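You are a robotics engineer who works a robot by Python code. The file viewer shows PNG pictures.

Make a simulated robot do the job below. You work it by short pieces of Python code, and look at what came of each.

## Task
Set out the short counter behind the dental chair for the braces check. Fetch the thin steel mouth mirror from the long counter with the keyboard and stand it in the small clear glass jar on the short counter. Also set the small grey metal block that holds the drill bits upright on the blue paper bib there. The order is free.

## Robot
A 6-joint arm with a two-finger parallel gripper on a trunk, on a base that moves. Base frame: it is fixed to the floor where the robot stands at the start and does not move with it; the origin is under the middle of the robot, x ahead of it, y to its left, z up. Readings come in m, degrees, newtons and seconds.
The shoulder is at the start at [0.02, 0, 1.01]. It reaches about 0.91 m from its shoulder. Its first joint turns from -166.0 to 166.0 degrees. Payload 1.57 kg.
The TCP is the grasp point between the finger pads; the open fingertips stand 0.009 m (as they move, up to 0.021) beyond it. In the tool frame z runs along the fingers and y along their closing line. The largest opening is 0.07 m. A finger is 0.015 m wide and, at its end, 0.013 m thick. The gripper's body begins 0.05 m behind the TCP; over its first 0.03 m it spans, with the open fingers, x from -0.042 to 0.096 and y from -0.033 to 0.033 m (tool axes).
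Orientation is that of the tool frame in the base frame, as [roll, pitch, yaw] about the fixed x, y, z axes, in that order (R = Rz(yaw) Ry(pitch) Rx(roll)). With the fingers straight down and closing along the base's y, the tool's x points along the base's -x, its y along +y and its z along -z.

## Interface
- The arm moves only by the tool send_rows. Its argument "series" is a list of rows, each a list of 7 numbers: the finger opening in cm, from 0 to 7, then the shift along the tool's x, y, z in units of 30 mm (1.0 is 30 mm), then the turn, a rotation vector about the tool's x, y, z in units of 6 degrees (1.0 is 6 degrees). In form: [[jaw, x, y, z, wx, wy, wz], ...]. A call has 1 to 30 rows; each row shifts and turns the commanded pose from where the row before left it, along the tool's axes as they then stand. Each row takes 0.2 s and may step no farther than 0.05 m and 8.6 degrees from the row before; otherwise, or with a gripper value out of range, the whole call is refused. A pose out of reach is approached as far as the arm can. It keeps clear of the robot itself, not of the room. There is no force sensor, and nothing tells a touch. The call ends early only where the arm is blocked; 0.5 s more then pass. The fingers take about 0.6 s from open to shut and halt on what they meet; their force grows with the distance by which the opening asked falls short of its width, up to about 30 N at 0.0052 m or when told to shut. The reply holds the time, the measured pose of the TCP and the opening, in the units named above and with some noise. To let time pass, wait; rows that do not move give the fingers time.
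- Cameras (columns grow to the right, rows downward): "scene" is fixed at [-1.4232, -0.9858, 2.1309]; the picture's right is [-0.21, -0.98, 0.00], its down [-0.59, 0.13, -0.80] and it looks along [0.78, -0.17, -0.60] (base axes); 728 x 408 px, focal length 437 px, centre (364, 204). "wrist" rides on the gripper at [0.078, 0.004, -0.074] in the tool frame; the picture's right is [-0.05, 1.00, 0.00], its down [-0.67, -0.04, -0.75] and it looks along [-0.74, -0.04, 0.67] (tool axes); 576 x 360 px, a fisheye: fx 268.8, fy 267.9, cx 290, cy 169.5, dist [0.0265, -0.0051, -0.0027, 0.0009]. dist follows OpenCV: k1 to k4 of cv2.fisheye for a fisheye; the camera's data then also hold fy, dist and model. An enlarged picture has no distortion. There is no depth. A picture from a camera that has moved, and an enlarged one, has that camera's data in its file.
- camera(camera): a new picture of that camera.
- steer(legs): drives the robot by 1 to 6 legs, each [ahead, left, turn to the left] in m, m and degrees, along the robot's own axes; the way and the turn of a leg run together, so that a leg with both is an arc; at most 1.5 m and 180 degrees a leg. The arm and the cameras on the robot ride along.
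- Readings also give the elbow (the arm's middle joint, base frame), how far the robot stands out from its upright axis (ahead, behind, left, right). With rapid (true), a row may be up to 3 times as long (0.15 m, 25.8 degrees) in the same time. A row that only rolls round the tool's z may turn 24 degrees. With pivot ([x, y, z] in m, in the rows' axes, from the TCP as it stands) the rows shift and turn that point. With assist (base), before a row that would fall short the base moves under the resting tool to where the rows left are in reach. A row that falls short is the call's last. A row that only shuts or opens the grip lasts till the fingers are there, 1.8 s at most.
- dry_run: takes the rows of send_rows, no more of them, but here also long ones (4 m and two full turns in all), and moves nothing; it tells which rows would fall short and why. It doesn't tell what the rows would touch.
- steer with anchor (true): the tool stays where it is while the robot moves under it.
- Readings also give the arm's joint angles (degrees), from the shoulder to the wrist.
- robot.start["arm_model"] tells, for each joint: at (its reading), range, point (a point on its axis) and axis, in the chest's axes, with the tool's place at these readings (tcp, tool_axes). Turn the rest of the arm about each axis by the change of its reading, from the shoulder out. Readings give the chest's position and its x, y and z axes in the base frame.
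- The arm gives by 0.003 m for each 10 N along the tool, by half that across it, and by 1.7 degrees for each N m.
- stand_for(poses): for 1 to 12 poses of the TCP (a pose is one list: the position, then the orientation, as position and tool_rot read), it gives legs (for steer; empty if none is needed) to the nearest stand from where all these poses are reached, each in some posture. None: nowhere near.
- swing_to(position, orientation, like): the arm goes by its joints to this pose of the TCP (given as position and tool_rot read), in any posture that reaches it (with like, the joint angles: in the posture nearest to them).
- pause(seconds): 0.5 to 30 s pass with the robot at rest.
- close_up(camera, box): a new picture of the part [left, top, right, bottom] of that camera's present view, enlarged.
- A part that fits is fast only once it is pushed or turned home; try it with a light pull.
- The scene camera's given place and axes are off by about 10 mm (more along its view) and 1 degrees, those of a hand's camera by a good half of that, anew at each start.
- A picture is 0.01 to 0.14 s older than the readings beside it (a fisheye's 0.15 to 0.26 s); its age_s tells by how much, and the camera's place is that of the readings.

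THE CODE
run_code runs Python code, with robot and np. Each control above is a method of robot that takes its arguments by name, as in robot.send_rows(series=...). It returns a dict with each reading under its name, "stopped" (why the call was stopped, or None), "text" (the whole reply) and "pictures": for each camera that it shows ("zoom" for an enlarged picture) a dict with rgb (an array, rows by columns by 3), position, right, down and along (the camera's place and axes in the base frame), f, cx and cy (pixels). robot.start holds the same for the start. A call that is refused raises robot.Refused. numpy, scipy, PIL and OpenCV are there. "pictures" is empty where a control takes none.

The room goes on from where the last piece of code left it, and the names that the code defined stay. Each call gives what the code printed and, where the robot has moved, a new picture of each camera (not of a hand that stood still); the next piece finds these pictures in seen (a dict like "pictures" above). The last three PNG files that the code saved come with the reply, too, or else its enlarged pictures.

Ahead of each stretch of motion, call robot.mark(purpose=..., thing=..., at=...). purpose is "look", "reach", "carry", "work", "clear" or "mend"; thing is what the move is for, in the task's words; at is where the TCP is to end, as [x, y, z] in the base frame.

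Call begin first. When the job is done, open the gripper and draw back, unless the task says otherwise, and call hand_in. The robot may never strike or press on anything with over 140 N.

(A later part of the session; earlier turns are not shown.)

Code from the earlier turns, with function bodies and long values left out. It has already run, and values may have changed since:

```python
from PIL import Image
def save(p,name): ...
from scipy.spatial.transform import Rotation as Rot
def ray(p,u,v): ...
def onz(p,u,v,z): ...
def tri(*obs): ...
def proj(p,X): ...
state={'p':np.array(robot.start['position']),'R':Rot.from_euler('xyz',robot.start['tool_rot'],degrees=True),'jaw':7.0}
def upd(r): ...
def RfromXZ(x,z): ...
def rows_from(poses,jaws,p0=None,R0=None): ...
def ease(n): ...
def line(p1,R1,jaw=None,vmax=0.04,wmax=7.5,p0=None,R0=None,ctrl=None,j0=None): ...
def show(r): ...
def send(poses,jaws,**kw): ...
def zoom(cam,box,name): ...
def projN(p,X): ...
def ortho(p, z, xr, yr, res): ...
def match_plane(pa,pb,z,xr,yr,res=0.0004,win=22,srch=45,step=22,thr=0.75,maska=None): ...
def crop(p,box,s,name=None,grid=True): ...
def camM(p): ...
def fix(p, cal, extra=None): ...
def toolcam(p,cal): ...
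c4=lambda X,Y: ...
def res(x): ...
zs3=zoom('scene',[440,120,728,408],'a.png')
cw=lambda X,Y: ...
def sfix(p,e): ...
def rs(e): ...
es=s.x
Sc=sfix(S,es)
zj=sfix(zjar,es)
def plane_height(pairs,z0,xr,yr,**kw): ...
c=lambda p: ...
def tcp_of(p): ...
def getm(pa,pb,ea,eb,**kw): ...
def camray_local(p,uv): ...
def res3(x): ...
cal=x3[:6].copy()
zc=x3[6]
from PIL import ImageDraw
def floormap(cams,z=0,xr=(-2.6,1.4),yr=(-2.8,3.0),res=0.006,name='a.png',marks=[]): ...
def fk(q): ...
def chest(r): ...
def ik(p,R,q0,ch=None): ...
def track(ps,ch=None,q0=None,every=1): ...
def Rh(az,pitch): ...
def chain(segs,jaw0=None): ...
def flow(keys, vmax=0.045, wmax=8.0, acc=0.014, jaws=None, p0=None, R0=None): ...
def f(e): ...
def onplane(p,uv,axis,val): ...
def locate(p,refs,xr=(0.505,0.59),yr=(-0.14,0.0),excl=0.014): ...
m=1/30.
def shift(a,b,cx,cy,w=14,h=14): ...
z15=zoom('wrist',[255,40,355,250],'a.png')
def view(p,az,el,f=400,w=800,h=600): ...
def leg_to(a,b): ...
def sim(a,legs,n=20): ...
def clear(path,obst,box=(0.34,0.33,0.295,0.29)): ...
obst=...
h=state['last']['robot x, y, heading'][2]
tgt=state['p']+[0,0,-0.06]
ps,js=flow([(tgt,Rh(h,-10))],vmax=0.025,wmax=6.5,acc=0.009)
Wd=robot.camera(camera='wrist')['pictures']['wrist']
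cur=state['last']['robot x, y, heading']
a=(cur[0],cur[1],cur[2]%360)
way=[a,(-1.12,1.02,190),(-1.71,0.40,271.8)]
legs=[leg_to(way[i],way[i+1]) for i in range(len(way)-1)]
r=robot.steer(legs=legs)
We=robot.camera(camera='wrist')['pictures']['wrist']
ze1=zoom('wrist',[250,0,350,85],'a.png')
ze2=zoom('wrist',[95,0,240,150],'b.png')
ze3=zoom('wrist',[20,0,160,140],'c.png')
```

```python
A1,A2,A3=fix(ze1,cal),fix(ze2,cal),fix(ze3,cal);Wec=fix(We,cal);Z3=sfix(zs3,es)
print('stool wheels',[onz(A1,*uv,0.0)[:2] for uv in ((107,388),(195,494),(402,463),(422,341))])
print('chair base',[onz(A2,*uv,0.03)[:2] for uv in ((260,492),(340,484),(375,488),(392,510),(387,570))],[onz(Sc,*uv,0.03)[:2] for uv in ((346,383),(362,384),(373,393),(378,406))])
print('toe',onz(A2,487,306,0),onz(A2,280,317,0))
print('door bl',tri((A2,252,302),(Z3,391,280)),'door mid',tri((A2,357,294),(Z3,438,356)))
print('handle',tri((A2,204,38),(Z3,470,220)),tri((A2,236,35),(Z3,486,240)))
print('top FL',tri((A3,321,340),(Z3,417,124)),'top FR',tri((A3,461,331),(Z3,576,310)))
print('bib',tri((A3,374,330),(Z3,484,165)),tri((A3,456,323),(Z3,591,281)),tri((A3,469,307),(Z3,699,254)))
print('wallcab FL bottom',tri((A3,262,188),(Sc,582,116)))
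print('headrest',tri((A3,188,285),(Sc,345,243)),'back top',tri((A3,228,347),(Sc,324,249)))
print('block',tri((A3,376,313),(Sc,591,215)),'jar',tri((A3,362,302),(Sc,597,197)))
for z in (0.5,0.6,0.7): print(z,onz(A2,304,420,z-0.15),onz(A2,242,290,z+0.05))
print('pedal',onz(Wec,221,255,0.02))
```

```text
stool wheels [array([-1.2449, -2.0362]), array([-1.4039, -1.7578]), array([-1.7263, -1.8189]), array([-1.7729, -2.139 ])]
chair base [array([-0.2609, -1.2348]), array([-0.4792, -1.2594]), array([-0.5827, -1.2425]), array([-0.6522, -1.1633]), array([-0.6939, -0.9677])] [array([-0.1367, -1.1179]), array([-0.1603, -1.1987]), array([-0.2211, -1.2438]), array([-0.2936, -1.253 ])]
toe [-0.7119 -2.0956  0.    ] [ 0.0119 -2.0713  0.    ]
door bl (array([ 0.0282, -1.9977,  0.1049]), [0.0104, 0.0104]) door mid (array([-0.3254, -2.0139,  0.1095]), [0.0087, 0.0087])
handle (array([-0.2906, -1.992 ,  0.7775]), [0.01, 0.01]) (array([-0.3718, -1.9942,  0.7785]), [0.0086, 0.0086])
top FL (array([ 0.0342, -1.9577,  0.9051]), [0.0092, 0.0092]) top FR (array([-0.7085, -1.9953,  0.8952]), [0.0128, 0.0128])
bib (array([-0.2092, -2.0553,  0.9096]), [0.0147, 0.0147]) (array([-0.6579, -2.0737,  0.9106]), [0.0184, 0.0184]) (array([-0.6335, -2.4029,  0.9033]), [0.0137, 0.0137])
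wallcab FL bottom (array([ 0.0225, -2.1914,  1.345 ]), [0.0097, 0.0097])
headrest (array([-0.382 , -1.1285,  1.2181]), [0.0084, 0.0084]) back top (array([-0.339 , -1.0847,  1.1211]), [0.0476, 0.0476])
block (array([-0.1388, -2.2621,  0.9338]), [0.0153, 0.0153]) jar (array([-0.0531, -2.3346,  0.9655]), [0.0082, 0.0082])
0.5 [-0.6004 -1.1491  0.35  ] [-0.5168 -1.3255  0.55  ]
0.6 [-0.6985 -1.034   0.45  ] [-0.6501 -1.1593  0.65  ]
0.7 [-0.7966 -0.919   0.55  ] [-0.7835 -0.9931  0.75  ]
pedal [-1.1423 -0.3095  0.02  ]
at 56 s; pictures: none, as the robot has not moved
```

```python
ob2=dict(pedal=[(-1.22,-0.31),(-1.14,-0.39),(-1.06,-0.45),(-0.98,-0.42),(-0.8,-0.62),(-0.7,-0.7)],sink=[(-2.6,-0.33),(-2.12,-0.315),(-2.15,0.8)],
 stool2=[(-1.74,-1.80),(-1.5,-2.0),(-1.395,-1.745),(-1.375,-1.78),(-1.35,-2.0),(-1.22,-2.03)],
 chair=[(-0.78,0.28),(-0.80,-0.9),(-0.72,-1.12),(-0.66,-1.18),(-0.59,-1.255),(-0.48,-1.27),(-0.25,-1.26),(-0.15,-1.2)],
 cab=[(-0.73,-2.5),(-0.72,-2.02),(-0.37,-2.0),(0.04,-1.99)],stool1=[(0.5,-1.5),(0.44,-1.84)])
OP=np.concatenate([np.concatenate([np.linspace(P[i],P[i+1],12) for i in range(len(P)-1)]) for P in map(np.array,ob2.values())])
def dists(path,box=(0.34,0.34,0.30,0.30)):
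    P=np.array(path);c_,s_=np.cos(np.radians(P[:,2]))[:,None],np.sin(np.radians(P[:,2]))[:,None];d=OP[None]-P[:,None,:2]
    a_=d[...,0]*c_+d[...,1]*s_;l=-d[...,0]*s_+d[...,1]*c_
    da=np.maximum(a_-box[0],-a_-box[1]);dl=np.maximum(l-box[2],-l-box[3])
    return (np.hypot(np.maximum(da,0),np.maximum(dl,0))+np.minimum(np.maximum(da,dl),0)).min(1)
from scipy.optimize import minimize
cur=state['last']['robot x, y, heading'];a=(cur[0],cur[1],cur[2]%360);e_=(-0.32,-1.632,362)
def ways(x): return [a,(x[0],x[1],271.8),(x[2],x[3],x[4]*100),(x[5],x[6],362),e_]
def cost(x):
    w=ways(x);L=[leg_to(w[i],w[i+1]) for i in range(4)];d=dists(sim(a,L,14))
    dirs=[np.arctan2(l[1],l[0]) for l in L]
    return np.log(np.exp(-d/0.02).sum())*0.02+0.02*np.sum(np.diff(dirs)**2)+0.01*sum(np.hypot(l[0],l[1]) for l in L)
best=None
for x0 in ([-1.68,-0.5,-1.25,-1.3,3.3,-0.75,-1.64],[-1.68,-0.4,-1.3,-1.2,3.5,-0.8,-1.62],[-1.68,-0.6,-1.15,-1.45,3.25,-0.7,-1.64]):
    s=minimize(cost,x0,method='Nelder-Mead',options=dict(maxiter=1500,xatol=1e-3,fatol=1e-5))
    if best is None or s.fun<best.fun:best=s
w=ways(best.x);L=[leg_to(w[i],w[i+1]) for i in range(4)];print(np.round(w,3),np.round(L,3));path=sim(a,L);clear(path,ob2,(0.34,0.34,0.3,0.3))
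def plot(path,obs,name='a.png'):
    im=Image.new('RGB',(800,800),'white');d=ImageDraw.Draw(im);T_=lambda x,y:((0.8-y)*230,(0.7-x)*230)
    for x,y,h in path[::4]+[path[-1]]:
        c_,s_=np.cos(np.radians(h)),np.sin(np.radians(h));d.line([T_(x+p*c_-q*s_,y+p*s_+q*c_) for p,q in ((.34,.3),(.34,-.3),(-.34,-.3),(-.34,.3),(.34,.3))],fill='gray')
    for P in obs.values(): d.line([T_(*q) for q in P],fill='red',width=3)
    d.line([T_(*q[:2]) for q in path],fill='blue');im.save(name)
plot(path,ob2)
```

```text
[[ -1.712   0.396 271.8  ]
 [ -1.643  -0.544 271.8  ]
 [ -1.444  -1.063 307.693]
 [ -0.535  -1.638 362.   ]
 [ -0.32   -1.632 362.   ]] [[ 0.941  0.039  0.   ]
 [ 0.565  0.012 35.893]
 [ 1.108 -0.139 54.307]
 [ 0.215 -0.001  0.   ]]
pedal (0.13, array([ -1.64,  -0.54, 271.8 ]))
sink (0.128, array([ -1.71,   0.35, 271.8 ]))
stool2 (0.062, array([ -0.96,  -1.52, 340.28]))
chair (0.062, array([ -0.65,  -1.62, 356.57]))
cab (0.055, array([ -0.7 ,  -1.61, 353.85]))
stool1 (0.412, array([ -0.32,  -1.63, 362.  ]))
at 56 s; pictures: a.png
```

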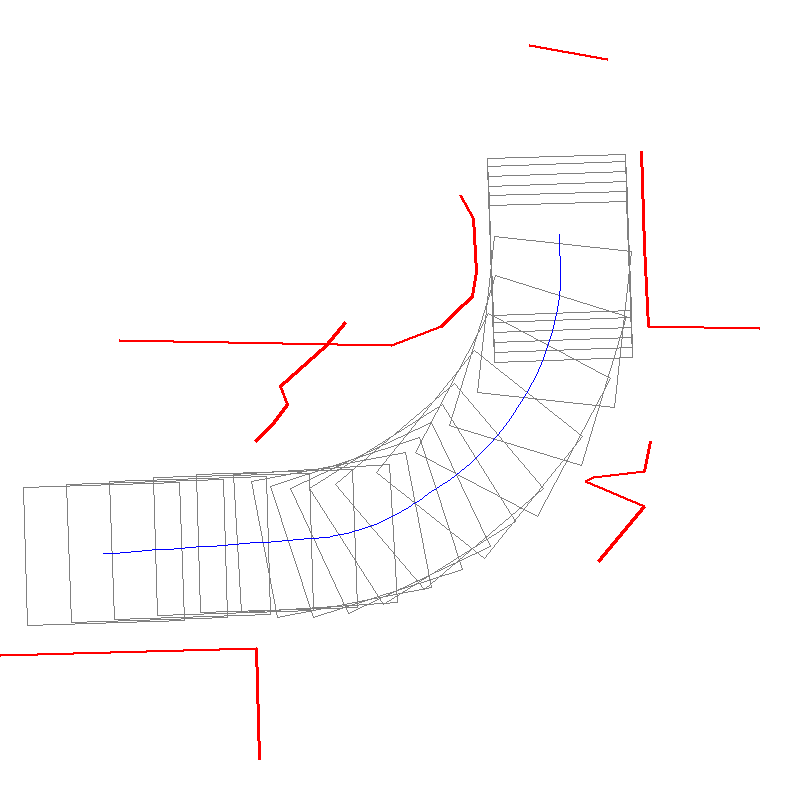

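```python
robot.mark(purpose='carry',thing='steel mouth mirror',at=[-1.07,-1.35,1.26])
r=robot.steer(legs=L[:2]);upd(r);show(r)
Wf=robot.camera(camera='wrist')['pictures']['wrist']
cur=state['last']['robot x, y, heading'];a=(cur[0],cur[1],cur[2]%360)
L2=[leg_to(a,w[3]),leg_to(w[3],w[4])];path=sim(a,L2)
rects=[]
for x,y,h in path[::3]+[path[-1]]:
    c_,s_=np.cos(np.radians(h)),np.sin(np.radians(h));rects.append([(x+p*c_-q*s_,y+p*s_+q*c_) for p,q in ((.34,.3),(.34,-.3),(-.34,-.3),(-.34,.3),(.34,.3))])
floormap([fix(Wf,cal)],xr=(-2.0,0.5),yr=(-2.6,-0.6),res=0.0025,name='a.png',marks=rects)
```

```text
time: 63.8
position: [-1.0713, -1.3405, 1.2587]
tool_rot: [-179.2, -80.0, -53.0]
opening: 0.0069
joint angles: [-25.3, -18.0, 0.0, 125.6, -104.1, 25.7, -69.6]
elbow: [-1.5, -1.033, 1.3653]
robot x, y, heading: [-1.4471, -1.0492, -52.3]
stands out: [0.481, 0.372, 0.325, 0.332]
chest position: [-1.4447, -1.05, 1.0089]
chest axes: [[0.6121, -0.7908, -0.0005], [0.7908, 0.6121, -0.0007], [0.0008, 0.0, 1.0]]
at 64 s; pictures: scene, wrist, a.png
```

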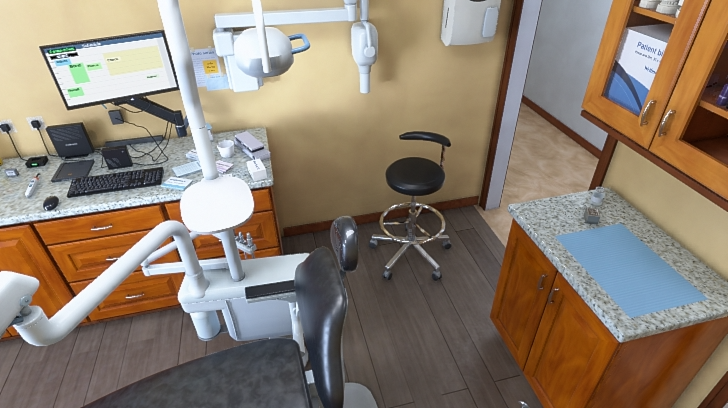

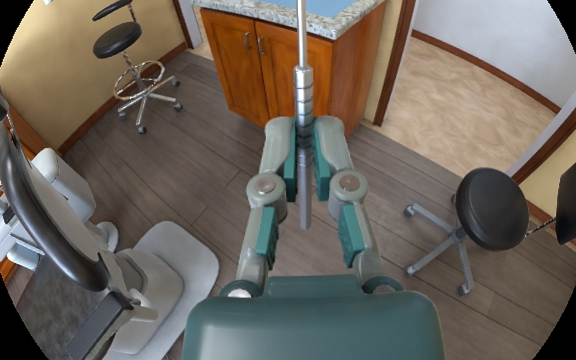

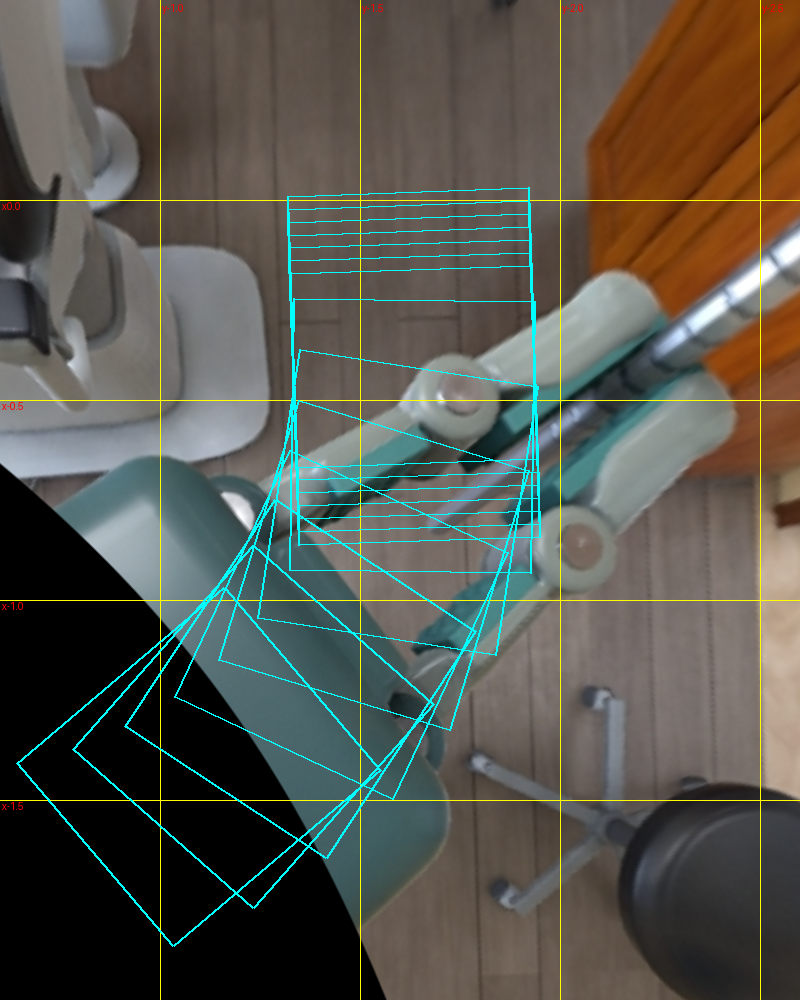

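```python
print(np.round(L2,3));clear(path,ob2,(0.34,0.34,0.3,0.3))
robot.mark(purpose='carry',thing='steel mouth mirror',at=[0.135,-1.50,1.26])
r=robot.steer(legs=L2);upd(r);show(r);print(r['stopped'])
Wg=robot.camera(camera='wrist')['pictures']['wrist']
zg1=zoom('wrist',[430,120,576,300],'a.png')
zg2=zoom('scene',[560,175,640,235],'b.png')
```

```text
[[ 1.117 -0.151 54.3  ]
 [ 0.215 -0.001  0.   ]]
pedal (0.37, array([ -1.42,  -1.1 , 310.41]))
sink (0.711, array([ -1.42,  -1.1 , 310.41]))
stool2 (0.066, array([ -0.96,  -1.51, 340.28]))
chair (0.06, array([ -0.81,  -1.58, 348.42]))
cab (0.057, array([ -0.7 ,  -1.61, 353.85]))
stool1 (0.412, array([ -0.32,  -1.63, 362.  ]))
time: 71.0
position: [0.1301, -1.4915, 1.2596]
tool_rot: [-179.3, -80.0, 1.6]
opening: 0.0069
joint angles: [-25.3, -18.0, 0.0, 125.7, -104.1, 25.7, -69.6]
elbow: [-0.373, -1.6621, 1.366]
robot x, y, heading: [-0.3235, -1.6289, 1.9]
stands out: [0.481, 0.376, 0.33, 0.325]
chest position: [-0.324, -1.6268, 1.0081]
chest axes: [[0.9993, 0.0378, -0.0005], [-0.0378, 0.9993, -0.0008], [0.0005, 0.0008, 1.0]]
cut short: leg 1
None
a.png 0.88 times; it has an f, cx and cy of its own 235.3 71.2 71.2 [ 0.0723 -1.4967  1.3484] [ 0.5258  0.0627 -0.8483]
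b.png 6.80 times; it has an f, cx and cy of its own 2974.6 -1240.8 197.2 [-1.4232 -0.9858  2.1309] [ 0.7799 -0.1712 -0.602 ]
at 71 s; pictures: scene, wrist, a.png, b.png
```

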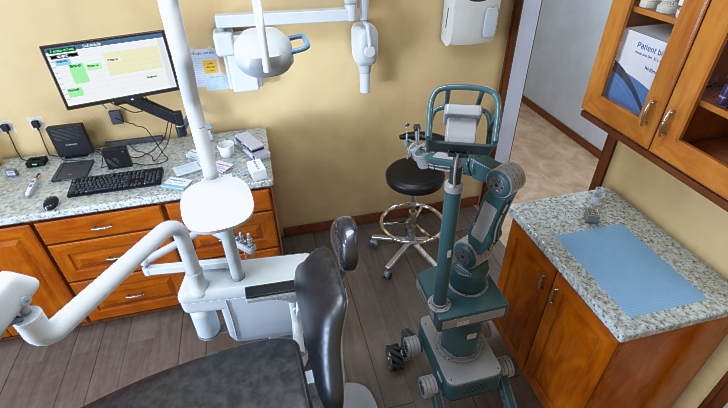

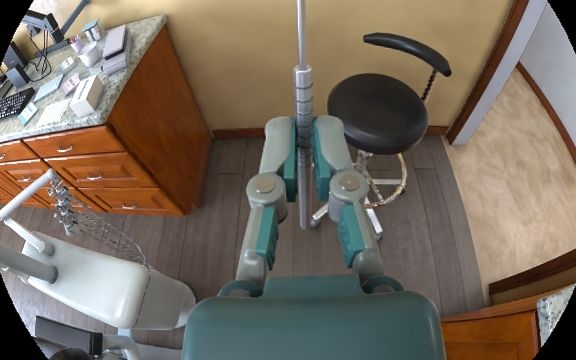

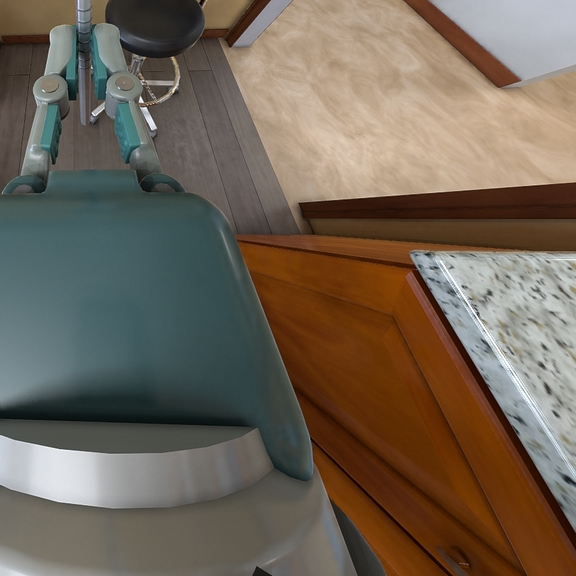

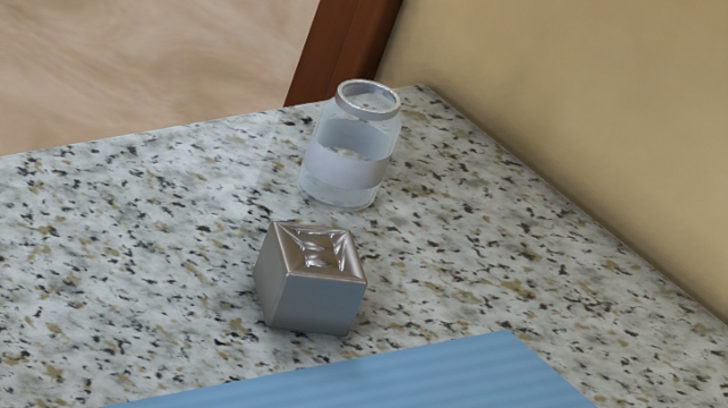

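```python
keys=[([0.16,-1.83,1.22],Rh(-43,-8)),([0.055,-2.16,1.13],Rh(-82,-5))]
ps,js=flow(keys,vmax=0.04,wmax=7,acc=0.009);ps+= [ps[-1]]*2;js+=[0.35]*2;print(len(ps));qs=track(ps,every=3)
print(robot.dry_run(series=rows_from(ps,js))['text'])
robot.mark(purpose='carry',thing='steel mouth mirror',at=[-0.02,-2.345,1.0])
r=send(ps,js);show(r)
Wh=robot.camera(camera='wrist')['pictures']['wrist']
print(proj(fix(Wh,cal),[-0.02,-2.363,0.95]),proj(fix(Wh,cal),[-0.135,-2.255,0.935]))
```

```text
25
0 [ 0.131 -1.496  1.259] [ -24.  -18.    0.  126. -105.   25.  -69.] elbow [-0.05 -0.03  0.36] 0.0
3 [ 0.145 -1.561  1.255] [ -17.  -18.    0.  126. -106.   27.  -67.] elbow [-0.05 -0.02  0.36] 0.0
6 [ 0.157 -1.674  1.243] [  -3.  -15.    0.  127. -111.   29.  -62.] elbow [-0.04 -0.    0.36] 0.0
9 [ 0.16  -1.786  1.227] [  10.   -9.    0.  125. -116.   33.  -55.] elbow [-0.    0.    0.36] 0.0
12 [ 0.155 -1.898  1.207] [  22.   -1.    0.  120. -120.   37.  -50.] elbow [ 0.05 -0.01  0.36] 0.0
15 [ 0.127 -2.005  1.18 ] [  33.    7.    0.  115. -123.   41.  -46.] elbow [ 0.09 -0.05  0.36] 0.0
18 [ 0.084 -2.105  1.149] [  43.   16.    0.  109. -125.   44.  -42.] elbow [ 0.12 -0.09  0.34] 0.0
21 [ 0.057 -2.157  1.131] [  48.   22.    0.  105. -125.   46.  -41.] elbow [ 0.13 -0.13  0.32] 0.0
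24 [ 0.055 -2.16   1.13 ] [  48.   22.    0.  105. -125.   46.  -41.] elbow [ 0.13 -0.13  0.32] 0.0
every row is in reach
time: 76.6
position: [0.0532, -2.157, 1.1293]
tool_rot: [179.6, -85.0, -81.5]
opening: 0.0069
joint angles: [48.2, 21.4, 0.0, 105.9, -125.7, 45.9, -40.5]
elbow: [-0.1889, -1.7466, 1.3351]
joints allow a turn about the tool's z of: [210.0, -130.0]
robot x, y, heading: [-0.3233, -1.6287, 1.9]
stands out: [0.401, 0.375, 0.33, 0.567]
chest position: [-0.3228, -1.6278, 1.0088]
chest axes: [[0.9993, 0.0379, -0.0009], [-0.0379, 0.9993, 0.0008], [0.0009, -0.0007, 1.0]]
[374.6577 131.8045] [462.5181 211.5626]
at 77 s; pictures: scene, wrist
```

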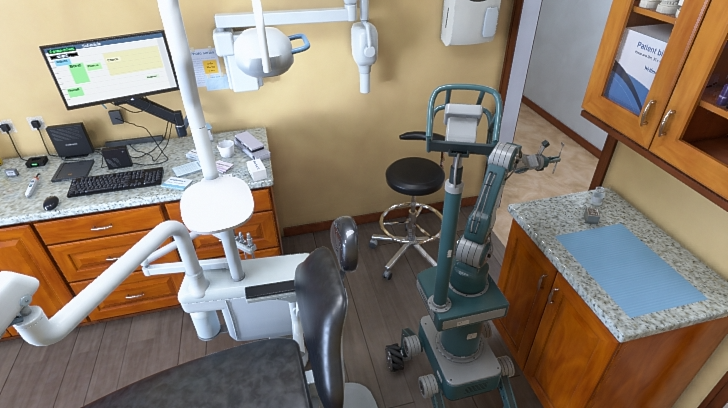

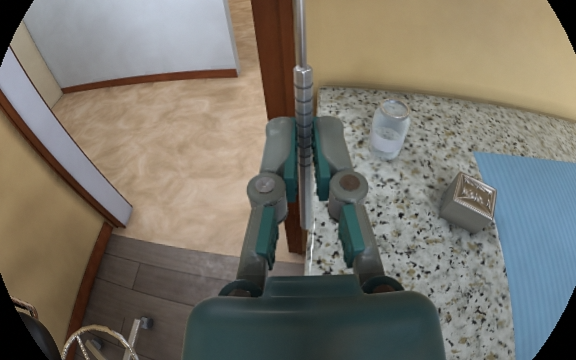

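```python
zh1=zoom('wrist',[350,88,430,168],'a.png')
zh2=zoom('wrist',[430,162,510,242],'b.png')
zh3=zoom('scene',[510,120,610,186],'c.png')
zh4=robot.close_up(camera='wrist',box=[340,120,500,280])['pictures']['zoom']
zh5=robot.close_up(camera='wrist',box=[255,40,355,250])['pictures']['zoom']
```

```text
a.png 5.93 times; it has an f, cx and cy of its own 1593.2 -361.5 566.0 [ 0.04   -2.0934  1.2122] [ 0.1227 -0.5863 -0.8007]
b.png 4.21 times; it has an f, cx and cy of its own 1132.5 -644.9 106.2 [ 0.04   -2.0934  1.2122] [ 0.1227 -0.5863 -0.8007]
c.png 6.18 times; it has an f, cx and cy of its own 2704.2 -847.6 519.3 [-1.4232 -0.9858  2.1309] [ 0.7799 -0.1712 -0.602 ]
at 77 s; pictures: a.png, b.png, c.png
```

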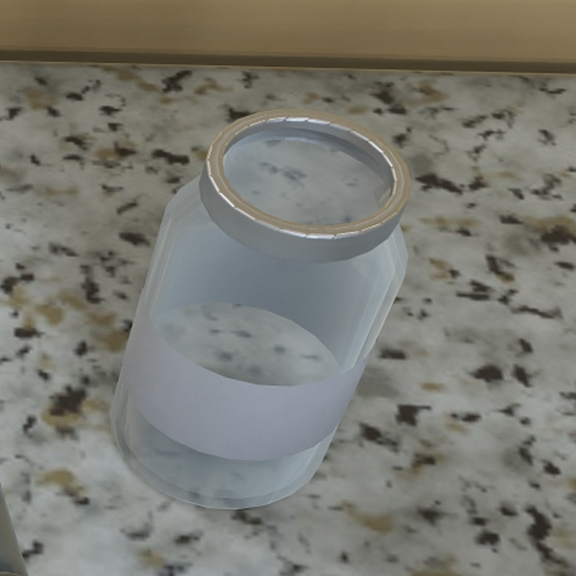

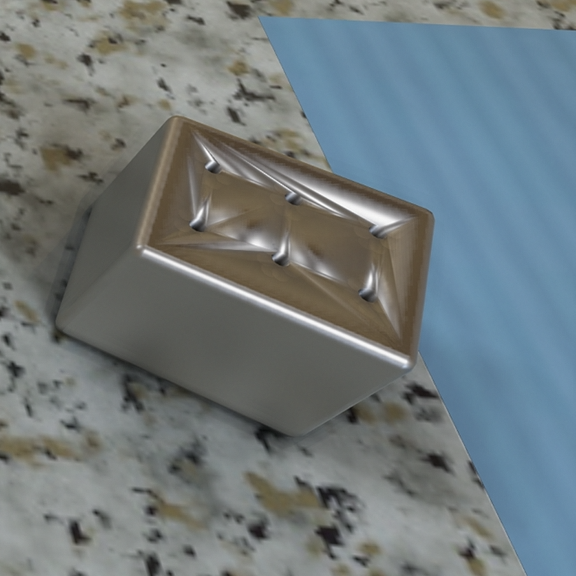

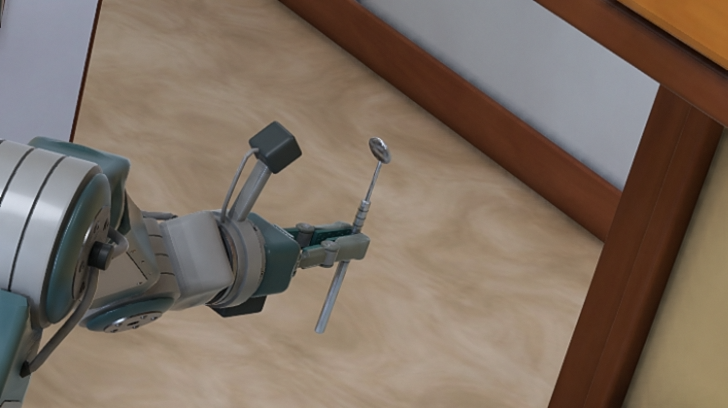

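```python
def circfit(P):
    P=np.array(P)[:,:2];A_=np.c_[2*P,np.ones(len(P))];s=np.linalg.lstsq(A_,(P**2).sum(1),rcond=None)[0];r_=np.sqrt(s[2]+s[0]**2+s[1]**2)
    return s[:2],r_,np.std(np.linalg.norm(P-s[:2],axis=1))
H1=fix(zh1,cal);H2=fix(zh2,cal)
basepts=[(111,425),(118,452),(140,479),(180,499),(230,509),(275,501),(305,484)]
rimo=[(206,165),(225,128),(290,108),(350,117),(398,152),(411,187),(385,222),(322,238),(255,220),(220,195)]
rimi=[(222,165),(245,131),(298,120),(350,131),(385,160),(392,187),(365,215),(315,224),(262,209),(232,187)]
print('base',circfit([onz(H1,*q,zc+0.002) for q in basepts]))
for Hh in (0.07,0.075,0.08,0.085): print(Hh,circfit([onz(H1,*q,zc+Hh) for q in rimo]),circfit([onz(H1,*q,zc+Hh) for q in rimi]))
b0=onz(H2,55,326,zc);b1=onz(H2,297,438,zc);print(b0,b1,np.linalg.norm(b0-b1))
for Hh in (0.035,0.04,0.045):
    T_=[onz(H2,*q,zc+Hh) for q in ((139,247),(414,368),(435,211),(174,114))];print(Hh,np.round(T_,4)[:,:2].tolist(),[round(np.linalg.norm(T_[i]-T_[i-1]),4) for i in range(4)])
Whc=fix(Wh,cal)
print('bib corner',onz(H2,259,16,zc),onz(H2,524,572,zc),'counter corner',onz(Whc,320,87,zc))
print('tri block',tri((H2,174,114),(zj,352,229)),tri((H2,139,247),(zj,272,221)),tri((H2,414,368),(zj,287,273)),tri((H2,435,211),(zj,368,283)))
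print('tri jar',tri((H1,307,171),(zj,368,97)))
Z_=sfix(zh3,es);tp,tR=tcp_of(zh1);print('end in scene',proj(Z_,tp+tR.apply([-0.079,0,0.0185])),proj(Z_,tp+tR.apply([0.031,0,0.0185])))
for c_ in ((281,100),(286,510)): print(c_,shift(z15,zh5,*c_,w=10,h=10))
save(zh5,'a.png')
```

```text
base (array([-0.0401, -2.3672]), np.float64(0.024354507319808715), np.float64(0.00026083382744410556))
0.07 (array([-0.0445, -2.3805]), np.float64(0.02074281440089994), np.float64(0.0002982695049048944)) (array([-0.0443, -2.3804]), np.float64(0.016937683538251164), np.float64(0.0002099803554965158))
0.075 (array([-0.0425, -2.3742]), np.float64(0.020283435708399574), np.float64(0.0002916639087410393)) (array([-0.0423, -2.3741]), np.float64(0.016562574800614762), np.float64(0.0002053300462696678))
0.08 (array([-0.0404, -2.3679]), np.float64(0.019824057015775564), np.float64(0.00028505831257755236)) (array([-0.0403, -2.3679]), np.float64(0.01618746606339079), np.float64(0.0002006797370433449))
0.085 (array([-0.0384, -2.3616]), np.float64(0.019364678323110847), np.float64(0.0002784527164134833)) (array([-0.0383, -2.3616]), np.float64(0.015812357326103074), np.float64(0.00019602942781602297))
[-0.1106 -2.2591  0.913 ] [-0.1637 -2.2337  0.913 ] 0.05878581170229141
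0.035 [[-0.1172, -2.2648], [-0.1705, -2.2383], [-0.1922, -2.2838], [-0.1371, -2.3089]] [np.float64(0.0484), np.float64(0.0595), np.float64(0.0504), np.float64(0.0605)]
0.04 [[-0.1141, -2.2616], [-0.1663, -2.2356], [-0.1876, -2.2802], [-0.1336, -2.3048]] [np.float64(0.0475), np.float64(0.0583), np.float64(0.0494), np.float64(0.0594)]
0.045 [[-0.1109, -2.2584], [-0.1621, -2.2329], [-0.183, -2.2766], [-0.1301, -2.3008]] [np.float64(0.0465), np.float64(0.0572), np.float64(0.0485), np.float64(0.0582)]
bib corner [-0.1994 -2.3816  0.913 ] [-0.2042 -2.2058  0.913 ] counter corner [ 0.0638 -2.5092  0.913 ]
tri block (array([-0.1213, -2.2887,  0.9677]), [0.0033, 0.0033]) (array([-0.1019, -2.2462,  0.9678]), [0.005, 0.005]) (array([-0.1517, -2.2232,  0.9668]), [0.0044, 0.0044]) (array([-0.172 , -2.2655,  0.9669]), [0.0039, 0.0039])
tri jar (array([-0.0348, -2.3481,  1.0041]), [0.0035, 0.0035])
end in scene [344.0909 340.28  ] [393.2983 208.6141]
(281, 100) (4.43, -0.26, 0.76)
(286, 510) (-4.72, 2.21, 0.14)
at 77 s; pictures: a.png
```

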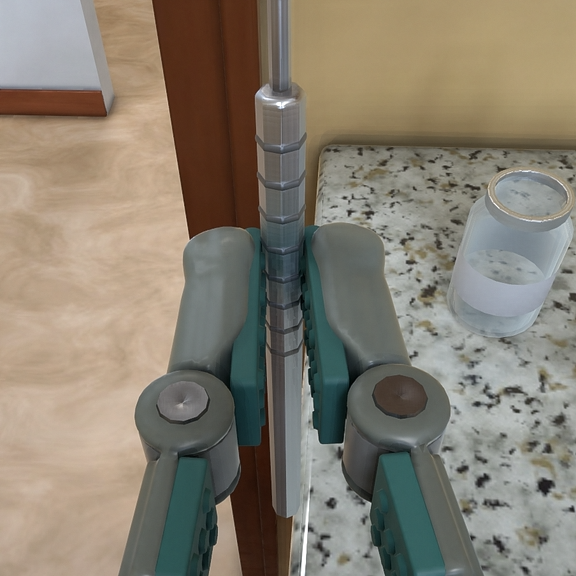

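```python
T_=toolcam(zh5,cal);EndT=np.array([-0.0793,-0.0003,0.0189]);print(proj(T_,EndT),proj(T_,[0.0312,-0.0005,0.0186]))
zj2=dict(zj);k=zj['f']/Z_['f'];zj2['cx']=zj['cx']+k*(-26);zj2['cy']=zj['cy']+k*(-7.5)
print('tri jar',tri((H1,307,171),(zj2,368,97)));print('tri block',tri((H2,174,114),(zj2,352,229)),tri((H2,139,247),(zj2,272,221)),tri((H2,414,368),(zj2,287,273)),tri((H2,435,211),(zj2,368,283)))
J=np.array([-0.0402,-2.3675,zc+0.0805])
Rj=Rh(-85,-17)
pj=J+[0,0,0.025]-Rj.apply(EndT);print(pj)
ps,js=flow([([-0.01,-2.29,1.12],Rh(-84,-12)),(pj,Rj)],vmax=0.03,wmax=6,acc=0.008);ps+=[ps[-1]]*2;js+=[0.35]*2;qs=track(ps,every=3)
print('end z',[round((q+Q.apply(EndT))[2],3) for q,Q in ps])
robot.mark(purpose='carry',thing='steel mouth mirror',at=[float(a_) for a_ in pj+[0,0.011,-0.092]])
r=send(ps,js);show(r)
zi1=zoom('wrist',[245,170,365,290],'a.png')
zi2=zoom('scene',[555,155,645,230],'b.png')
zi3=robot.close_up(camera='wrist',box=[340,120,500,280])['pictures']['zoom'];save(zi3,'c.png')
```

```text
[284.4304 507.7016] [276.4212  91.3929]
tri jar (array([-0.0397, -2.366 ,  0.9945]), [0.0002, 0.0002])
tri block (array([-0.129 , -2.3007,  0.961 ]), [0.0019, 0.0019]) (array([-0.1095, -2.2574,  0.9612]), [0.0009, 0.0009]) (array([-0.1602, -2.2326,  0.9616]), [0.0015, 0.0015]) (array([-0.1807, -2.2757,  0.9616]), [0.0014, 0.0014])
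[-0.0401 -2.3726  1.0998]
0 [ 0.051 -2.161  1.129] [  49.   21.    0.  106. -126.   46.  -40.] elbow [ 0.13 -0.13  0.32] 0.0
3 [ 0.024 -2.214  1.127] [  55.   24.    0.  100. -127.   38.  -42.] elbow [ 0.13 -0.15  0.32] 0.0
6 [-0.011 -2.293  1.12 ] [  63.   31.    0.   88. -122.   28.  -49.] elbow [ 0.12 -0.2   0.29] 0.0
9 [-0.036 -2.36   1.104] [  68.   40.    0.   74. -108.   20.  -65.] elbow [ 0.12 -0.24  0.26] 0.0
12 [-0.04  -2.373  1.1  ] [  68.   42.    0.   70. -103.   18.  -71.] elbow [ 0.12 -0.25  0.25] 0.0
13 [-0.04  -2.373  1.1  ] [  68.   42.    0.   70. -103.   18.  -71.] elbow [ 0.12 -0.25  0.25] 0.0
end z [np.float64(1.049), np.float64(1.048), np.float64(1.048), np.float64(1.046), np.float64(1.044), np.float64(1.041), np.float64(1.038), np.float64(1.033), np.float64(1.027), np.float64(1.022), np.float64(1.019), np.float64(1.018), np.float64(1.018), np.float64(1.018)]
time: 79.5
position: [-0.0411, -2.3743, 1.1001]
tool_rot: [-178.9, -73.0, -86.1]
opening: 0.0069
joint angles: [68.5, 41.6, 0.0, 70.2, -101.9, 18.1, -71.5]
elbow: [-0.1973, -1.8754, 1.2567]
joints allow a turn about the tool's z of: [240.0, -100.0]
robot x, y, heading: [-0.3233, -1.6287, 1.9]
stands out: [0.363, 0.375, 0.329, 0.78]
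chest position: [-0.3217, -1.6287, 1.0087]
chest axes: [[0.9993, 0.0378, -0.0007], [-0.0378, 0.9993, 0.0018], [0.0008, -0.0018, 1.0]]
a.png 4.36 times; it has an f, cx and cy of its own 1173.0 214.1 -2.4 [-0.0501 -2.3279  1.1961] [ 0.0807 -0.4131 -0.9071]
b.png 5.44 times; it has an f, cx and cy of its own 2379.7 -919.8 266.6 [-1.4232 -0.9858  2.1309] [ 0.7799 -0.1712 -0.602 ]
at 80 s; pictures: scene, wrist, a.png, b.png, c.png
```

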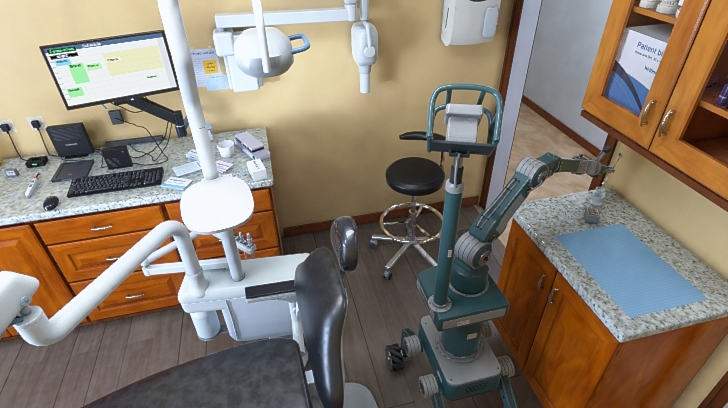

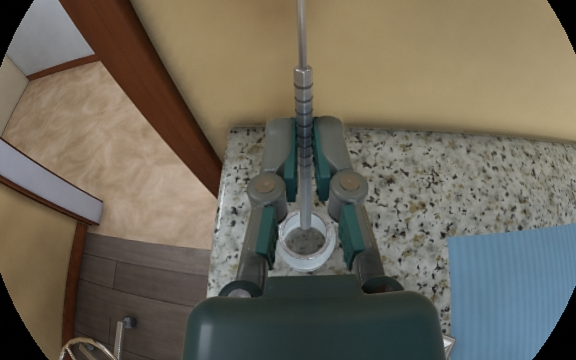

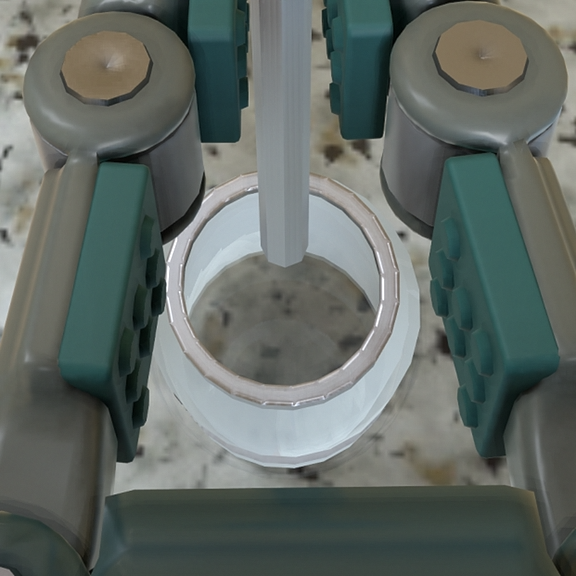

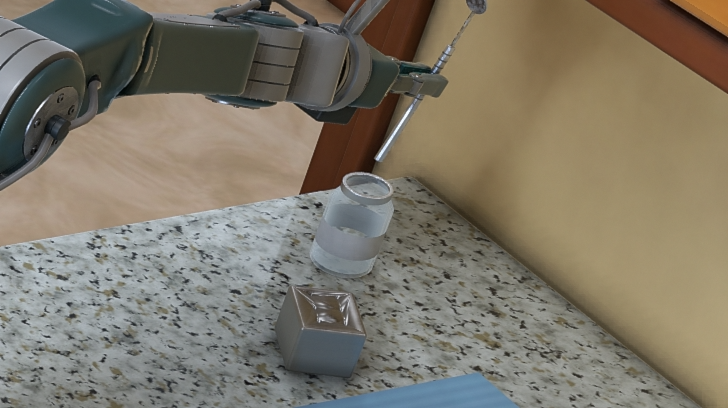

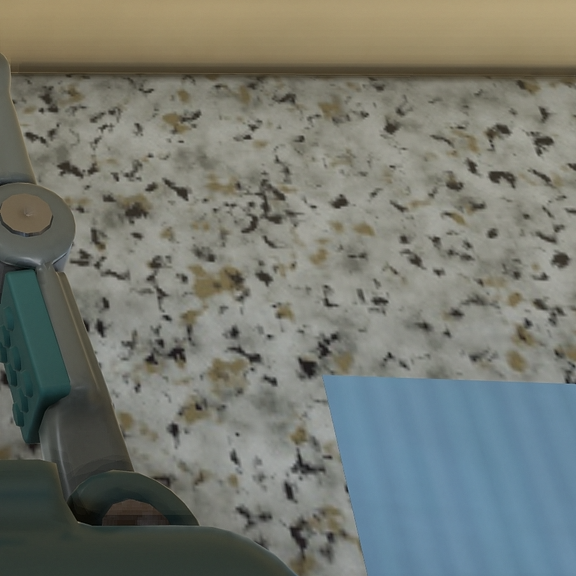

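```python
I1=fix(zi1,cal)
rimo2=[(166,290),(180,345),(222,392),(283,408),(345,392),(386,345),(400,290),(385,228),(340,185),(232,183)]
rimi2=[(183,285),(196,335),(235,373),(283,385),(332,373),(369,335),(383,287),(366,232),(330,200),(228,207)]
for Hh in (0.078,0.080,0.082,0.084):
    a_=circfit([onz(I1,*q,zc+Hh) for q in rimo2]);b_=circfit([onz(H1,*q,zc+Hh) for q in rimo]);print(Hh,a_[0],round(a_[1],4),b_[0],round(b_[1],4),circfit([onz(I1,*q,zc+Hh) for q in rimi2])[:2])
print('bib corner',tri((H2,259,16),(fix(zi3,cal),323,376)))
tp,tR=tcp_of(zi1);En_=tp+tR.apply(EndT);print('end',En_,proj(I1,En_),tR.as_euler('xyz',degrees=True))
Zi=sfix(zi2,es);k=Zi['f']/Z_['f'];Zi['cx']+=k*-26;Zi['cy']+=k*-7.5
print('scene end',proj(Zi,En_),'rim',proj(Zi,J),tri((I1,285,258),(Zi,378,160)))
m_,a_,b_=match_plane(fix(zh4,cal),fix(zi3,cal),zc,(-0.25,-0.07),(-2.5,-2.3),res=0.0005,thr=0.9,srch=16,step=16)
d=np.array([q[3][:2] for q in m_]);print(len(m_),np.median(d,0),d.std(0))
print(plane_height([(fix(zh4,cal),fix(zi3,cal))],zc,(-0.25,-0.07),(-2.5,-2.3),res=0.0005,thr=0.9,srch=16,step=16))
```

```text
0.078 [-0.0413 -2.3701] 0.0199 [-0.0412 -2.3704] 0.02 (array([-0.0413, -2.3702]), np.float64(0.016639943116887077))
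0.08 [-0.0413 -2.3697] 0.0197 [-0.0404 -2.3679] 0.0198 (array([-0.0413, -2.3699]), np.float64(0.016474254544011878))
0.082 [-0.0413 -2.3693] 0.0195 [-0.0396 -2.3654] 0.0196 (array([-0.0413, -2.3695]), np.float64(0.016308565971003004))
0.084 [-0.0413 -2.3689] 0.0193 [-0.0388 -2.3629] 0.0195 (array([-0.0414, -2.3691]), np.float64(0.016142877397993888))
bib corner (array([-0.2016, -2.3839,  0.9106]), [0.0002, 0.0002])
end [-0.0412 -2.3698  1.0185] [281.4571 249.564 ] [-178.8936  -72.8889  -86.1824]
scene end [381.4261 163.2769] rim [368.6798 187.7115] (array([-0.0411, -2.3669,  1.022 ]), [0.0011, 0.0011])
251 [-0.0012 -0.0025] [0.0001 0.0004]
(array([0.9293, 0.0057, 0.015 ]), 245, np.float64(7.047075816937096e-05), array([-0.0012, -0.0025]))
at 80 s; pictures: none, as the robot has not moved
```

```python
p=state['p'];R=state['R'];fw=np.array([np.cos(np.radians(-85)),np.sin(np.radians(-85)),0])
keys=[(p+[0,0,-0.03],R),(p+[0,0,-0.0925]-0.011*fw,R)]
ps,js=flow(keys,vmax=0.016,acc=0.006);ps+=[ps[-1]]*2;js+=[0.35]*2;print(len(ps));qs=track(ps,every=3)
r=send(ps,js);show(r)
zk1=zoom('wrist',[235,100,375,260],'a.png')
zk2=zoom('scene',[565,165,635,225],'b.png')
print(tcp_of(zk1)[0])
```

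```text
11
0 [-0.041 -2.374  1.097] [  69.   42.    0.   71. -104.   18.  -69.] elbow [ 0.12 -0.25  0.25] 0.0
3 [-0.041 -2.374  1.059] [  69.   44.    0.   73. -117.   20.  -56.] elbow [ 0.12 -0.26  0.24] 0.0
6 [-0.042 -2.366  1.017] [  68.   46.    0.   77. -129.   23.  -43.] elbow [ 0.12 -0.27  0.23] 0.0
9 [-0.042 -2.363  1.008] [  68.   46.    0.   78. -131.   24.  -40.] elbow [ 0.13 -0.27  0.23] 0.0
10 [-0.042 -2.363  1.008] [  68.   46.    0.   78. -131.   24.  -40.] elbow [ 0.13 -0.27  0.23] 0.0
time: 81.8
position: [-0.0415, -2.3626, 1.0072]
tool_rot: [-178.9, -73.0, -86.1]
opening: 0.0069
joint angles: [68.2, 46.0, 0.0, 78.0, -130.4, 24.0, -40.9]
elbow: [-0.1877, -1.8892, 1.2336]
joints allow a turn about the tool's z of: [210.0, -130.0]
robot x, y, heading: [-0.3233, -1.6288, 1.9]
stands out: [0.363, 0.375, 0.329, 0.769]
chest position: [-0.3217, -1.6287, 1.0087]
chest axes: [[0.9993, 0.0379, -0.0007], [-0.0379, 0.9993, 0.0018], [0.0008, -0.0018, 1.0]]
a.png 3.37 times; it has an f, cx and cy of its own 906.0 231.7 247.9 [-0.0491 -2.3163  1.1029] [ 0.0805 -0.4149 -0.9063]
b.png 6.80 times; it has an f, cx and cy of its own 2974.6 -1240.8 265.2 [-1.4232 -0.9858  2.1309] [ 0.7799 -0.1712 -0.602 ]
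[-0.0405 -2.3637  1.0067]
at 82 s; pictures: scene, wrist, a.png, b.png
```

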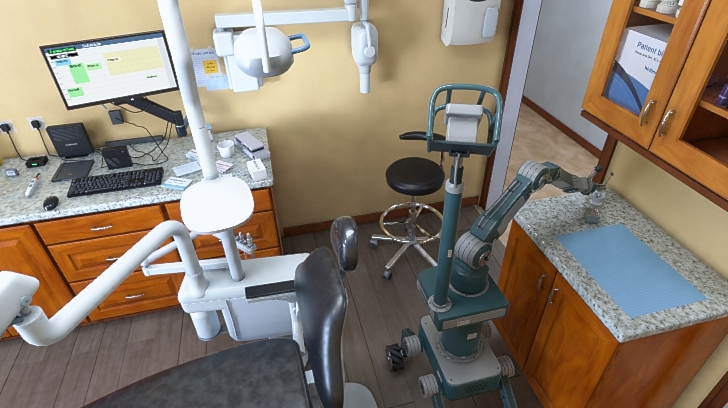

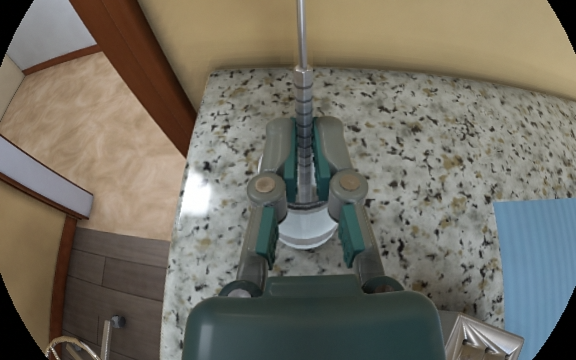

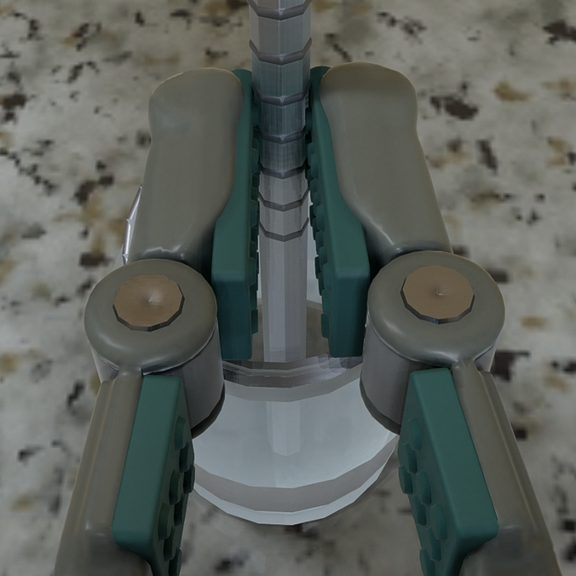

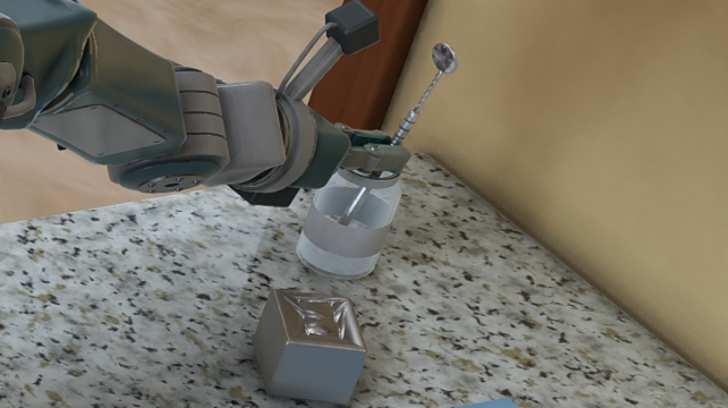

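```python
p=state['p'];R=state['R'];pc=p+R.apply([0.008,0,-0.055])
robot.mark(purpose='clear',thing='steel mouth mirror',at=[float(a_) for a_ in pc])
rows=[[1.2,0,0,0,0,0,0],[2.0,0,0,0,0,0,0],[2.6,1*m,0,-4*m,0,0,0],[3.2,3*m,0,-12*m,0,0,0],[3.8,3*m,0,-18*m,0,0,0],[4.4,1*m,0,-15*m,0,0,0],[4.8,0,0,-6*m,0,0,0]]
r=robot.send_rows(series=rows);upd(r);state['jaw']=4.8;show(r)
zl1=zoom('wrist',[215,0,395,180],'a.png')
zl2=zoom('scene',[565,165,635,225],'b.png')
```

```text
time: 84.1
position: [-0.0455, -2.313, 1.0304]
tool_rot: [-179.7, -73.0, -85.3]
opening: 0.048
joint angles: [66.5, 37.4, 0.0, 89.8, -132.4, 27.1, -37.9]
elbow: [-0.1948, -1.8526, 1.277]
joints allow a turn about the tool's z of: [210.0, -130.0]
robot x, y, heading: [-0.3233, -1.6287, 1.9]
stands out: [0.363, 0.375, 0.33, 0.716]
chest position: [-0.3217, -1.6283, 1.0087]
chest axes: [[0.9993, 0.0379, -0.0007], [-0.0379, 0.9993, 0.0014], [0.0007, -0.0014, 1.0]]
a.png 2.65 times; it has an f, cx and cy of its own 711.2 236.0 546.4 [-0.0519 -2.2666  1.1275] [ 0.076  -0.4148 -0.9067]
b.png 6.80 times; it has an f, cx and cy of its own 2974.6 -1240.8 265.2 [-1.4232 -0.9858  2.1309] [ 0.7799 -0.1712 -0.602 ]
at 84 s; pictures: scene, wrist, a.png, b.png
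```

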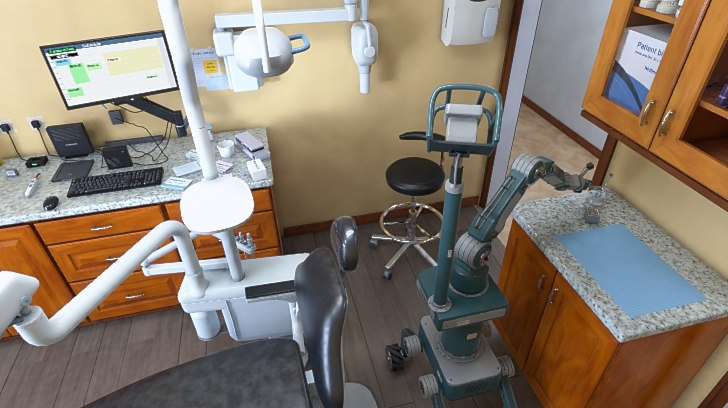

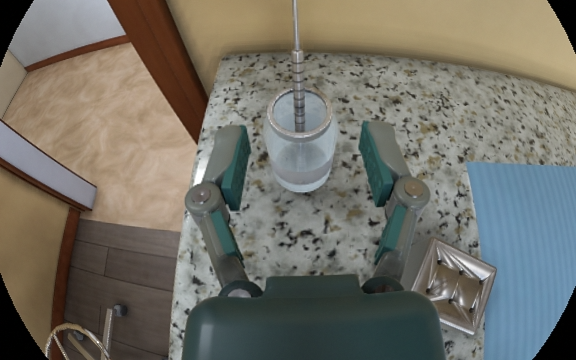

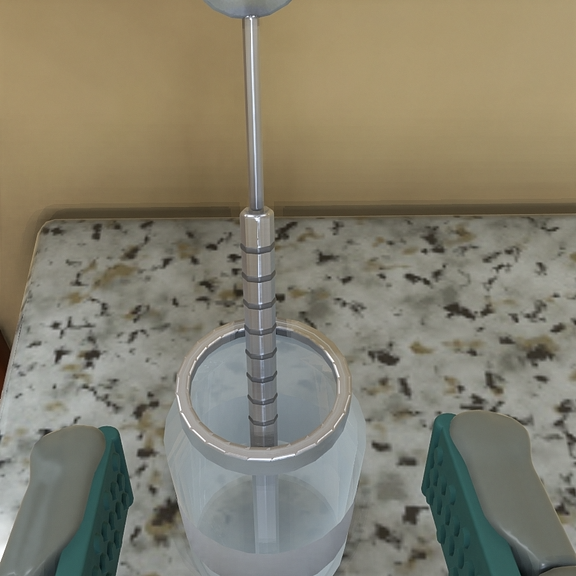

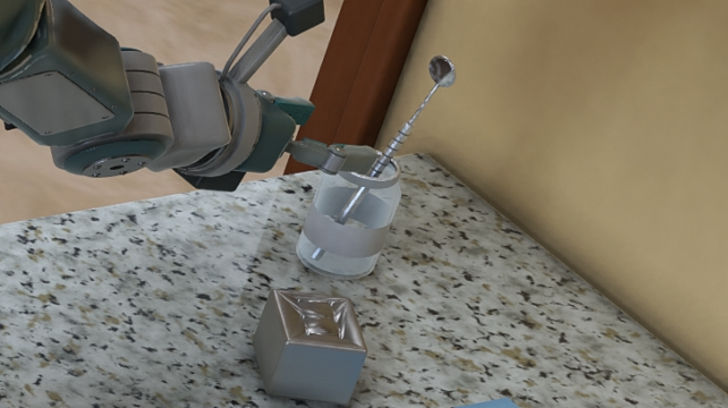

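```python
zl3=zoom('wrist',[400,225,515,345],'a.png');Ll=fix(zl3,cal)
zs_=0.9105
T_=np.array([onz(H2,*q,zs_+0.046) for q in ((139,247),(414,368),(435,211),(174,114))]);Bc=T_.mean(0);ax=(T_[1]-T_[0])+(T_[2]-T_[3]);baz=np.degrees(np.arctan2(ax[1],ax[0]));print(Bc,baz,[proj(Ll,X).round(0) for X in T_])
Rb_=RfromXZ([np.cos(np.radians(baz)),np.sin(np.radians(baz)),0],[0,0,-1])
hand=np.array([[x_,y_,z_] for x_ in(-0.042,0.03,0.096) for y_ in(-0.035,0.035) for z_ in(-0.05,-0.09)]+[[x_,y_,z_] for x_ in(-0.009,0.009) for y_ in(-0.055,-0.03,0.03,0.055) for z_ in(0.015,-0.02)])
mir=np.array([[-0.0415,-2.352,0.915]])+np.linspace(0,0.165,20)[:,None]*np.array([0.03,-0.37,0.93]);jar=np.array([[-0.0413,-2.370,z_] for z_ in np.linspace(0.92,0.99,8)])
def audit(ps,qs):
    cp,cR=chest(state['last']);dm=dj=9;zmin=9;top=0
    for (p_,Q),q in zip(ps,qs):
        Hh=p_+Q.apply(hand);dm=min(dm,np.linalg.norm(Hh[:,None]-mir[None],axis=2).min());dj=min(dj,np.linalg.norm(Hh[:,None]-jar[None],axis=2).min()-0.025);zmin=min(zmin,Hh[:,2].min())
        P=fk(q)[2]@cR.T+cp;F=np.concatenate([np.linspace(P[3],P[4],5),np.linspace(P[4],P[5],20)]);F=F[F[:,1]<-2.11]
        if len(F): top=max(top,F[:,2].max())
    print('mirror',round(dm,3),'jar',round(dj,3),'lowest',round(zmin,3),'forearm axis under cupboard',round(top,3))
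p=state['p'];R=state['R']
from scipy.spatial.transform import Slerp
sl=Slerp([0,1],Rot.concatenate([R,Rb_]))
keys=[([-0.095,-2.275,1.03],sl(0.4)),([Bc[0]-0.002,Bc[1]+0.001,1.02],sl(0.9)),([Bc[0],Bc[1],0.992],Rb_)]
ps,js=flow(keys,vmax=0.03,wmax=8.3,acc=0.012,jaws=[7,7,7]);print(len(ps));qs=track(ps,every=2);audit(ps,qs)
print(robot.dry_run(series=rows_from(ps,js))['text'])
```

```text
a.png 2.36 times; it has an f, cx and cy of its own 634.0 -277.8 -116.5 [-0.0519 -2.2666  1.1275] [ 0.076  -0.4148 -0.9067]
[-0.1477 -2.2682  0.9565] 154.50336988096763 [array([ 52., 253.]), array([336., 424.]), array([372., 190.]), array([107.,  64.])]
19
0 [-0.047 -2.311  1.03 ] [  66.   37.    0.   90. -130.   28.  -39.] elbow [ 0.12 -0.23  0.27] 0.0
2 [-0.06  -2.299  1.03 ] [  65.   36.    0.   90. -108.   30.  -48.] elbow [ 0.12 -0.22  0.27] 0.0
4 [-0.075 -2.285  1.03 ] [ 64.  35.   0.  88. -84.  34. -57.] elbow [ 0.12 -0.21  0.28] 0.0
6 [-0.09  -2.277  1.03 ] [ 65.  35.   0.  84. -64.  40. -63.] elbow [ 0.12 -0.22  0.28] 0.0
8 [-0.105 -2.273  1.03 ] [ 66.  36.   0.  78. -48.  48. -67.] elbow [ 0.12 -0.22  0.27] 0.0
10 [-0.122 -2.27   1.029] [ 69.  38.   0.  71. -35.  56. -67.] elbow [ 0.11 -0.24  0.26] 0.0
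12 [-0.138 -2.268  1.026] [ 72.  41.   0.  65. -23.  64. -65.] elbow [ 0.1  -0.25  0.25] 0.0
14 [-0.148 -2.267  1.023] [ 75.  44.   0.  58. -13.  72. -60.] elbow [ 0.09 -0.27  0.24] 0.0
16 [-0.149 -2.268  1.007] [ 78.  48.   0.  52.  -4.  78. -54.] elbow [ 0.08 -0.29  0.22] 0.0
18 [-0.148 -2.268  0.992] [ 79.  49.   0.  52.  -0.  79. -51.] elbow [ 0.08 -0.29  0.21] 0.0
mirror 0.071 jar 0.037 lowest 0.977 forearm axis under cupboard 1.234
every row is in reach
at 84 s; pictures: scene, wrist, a.png
```

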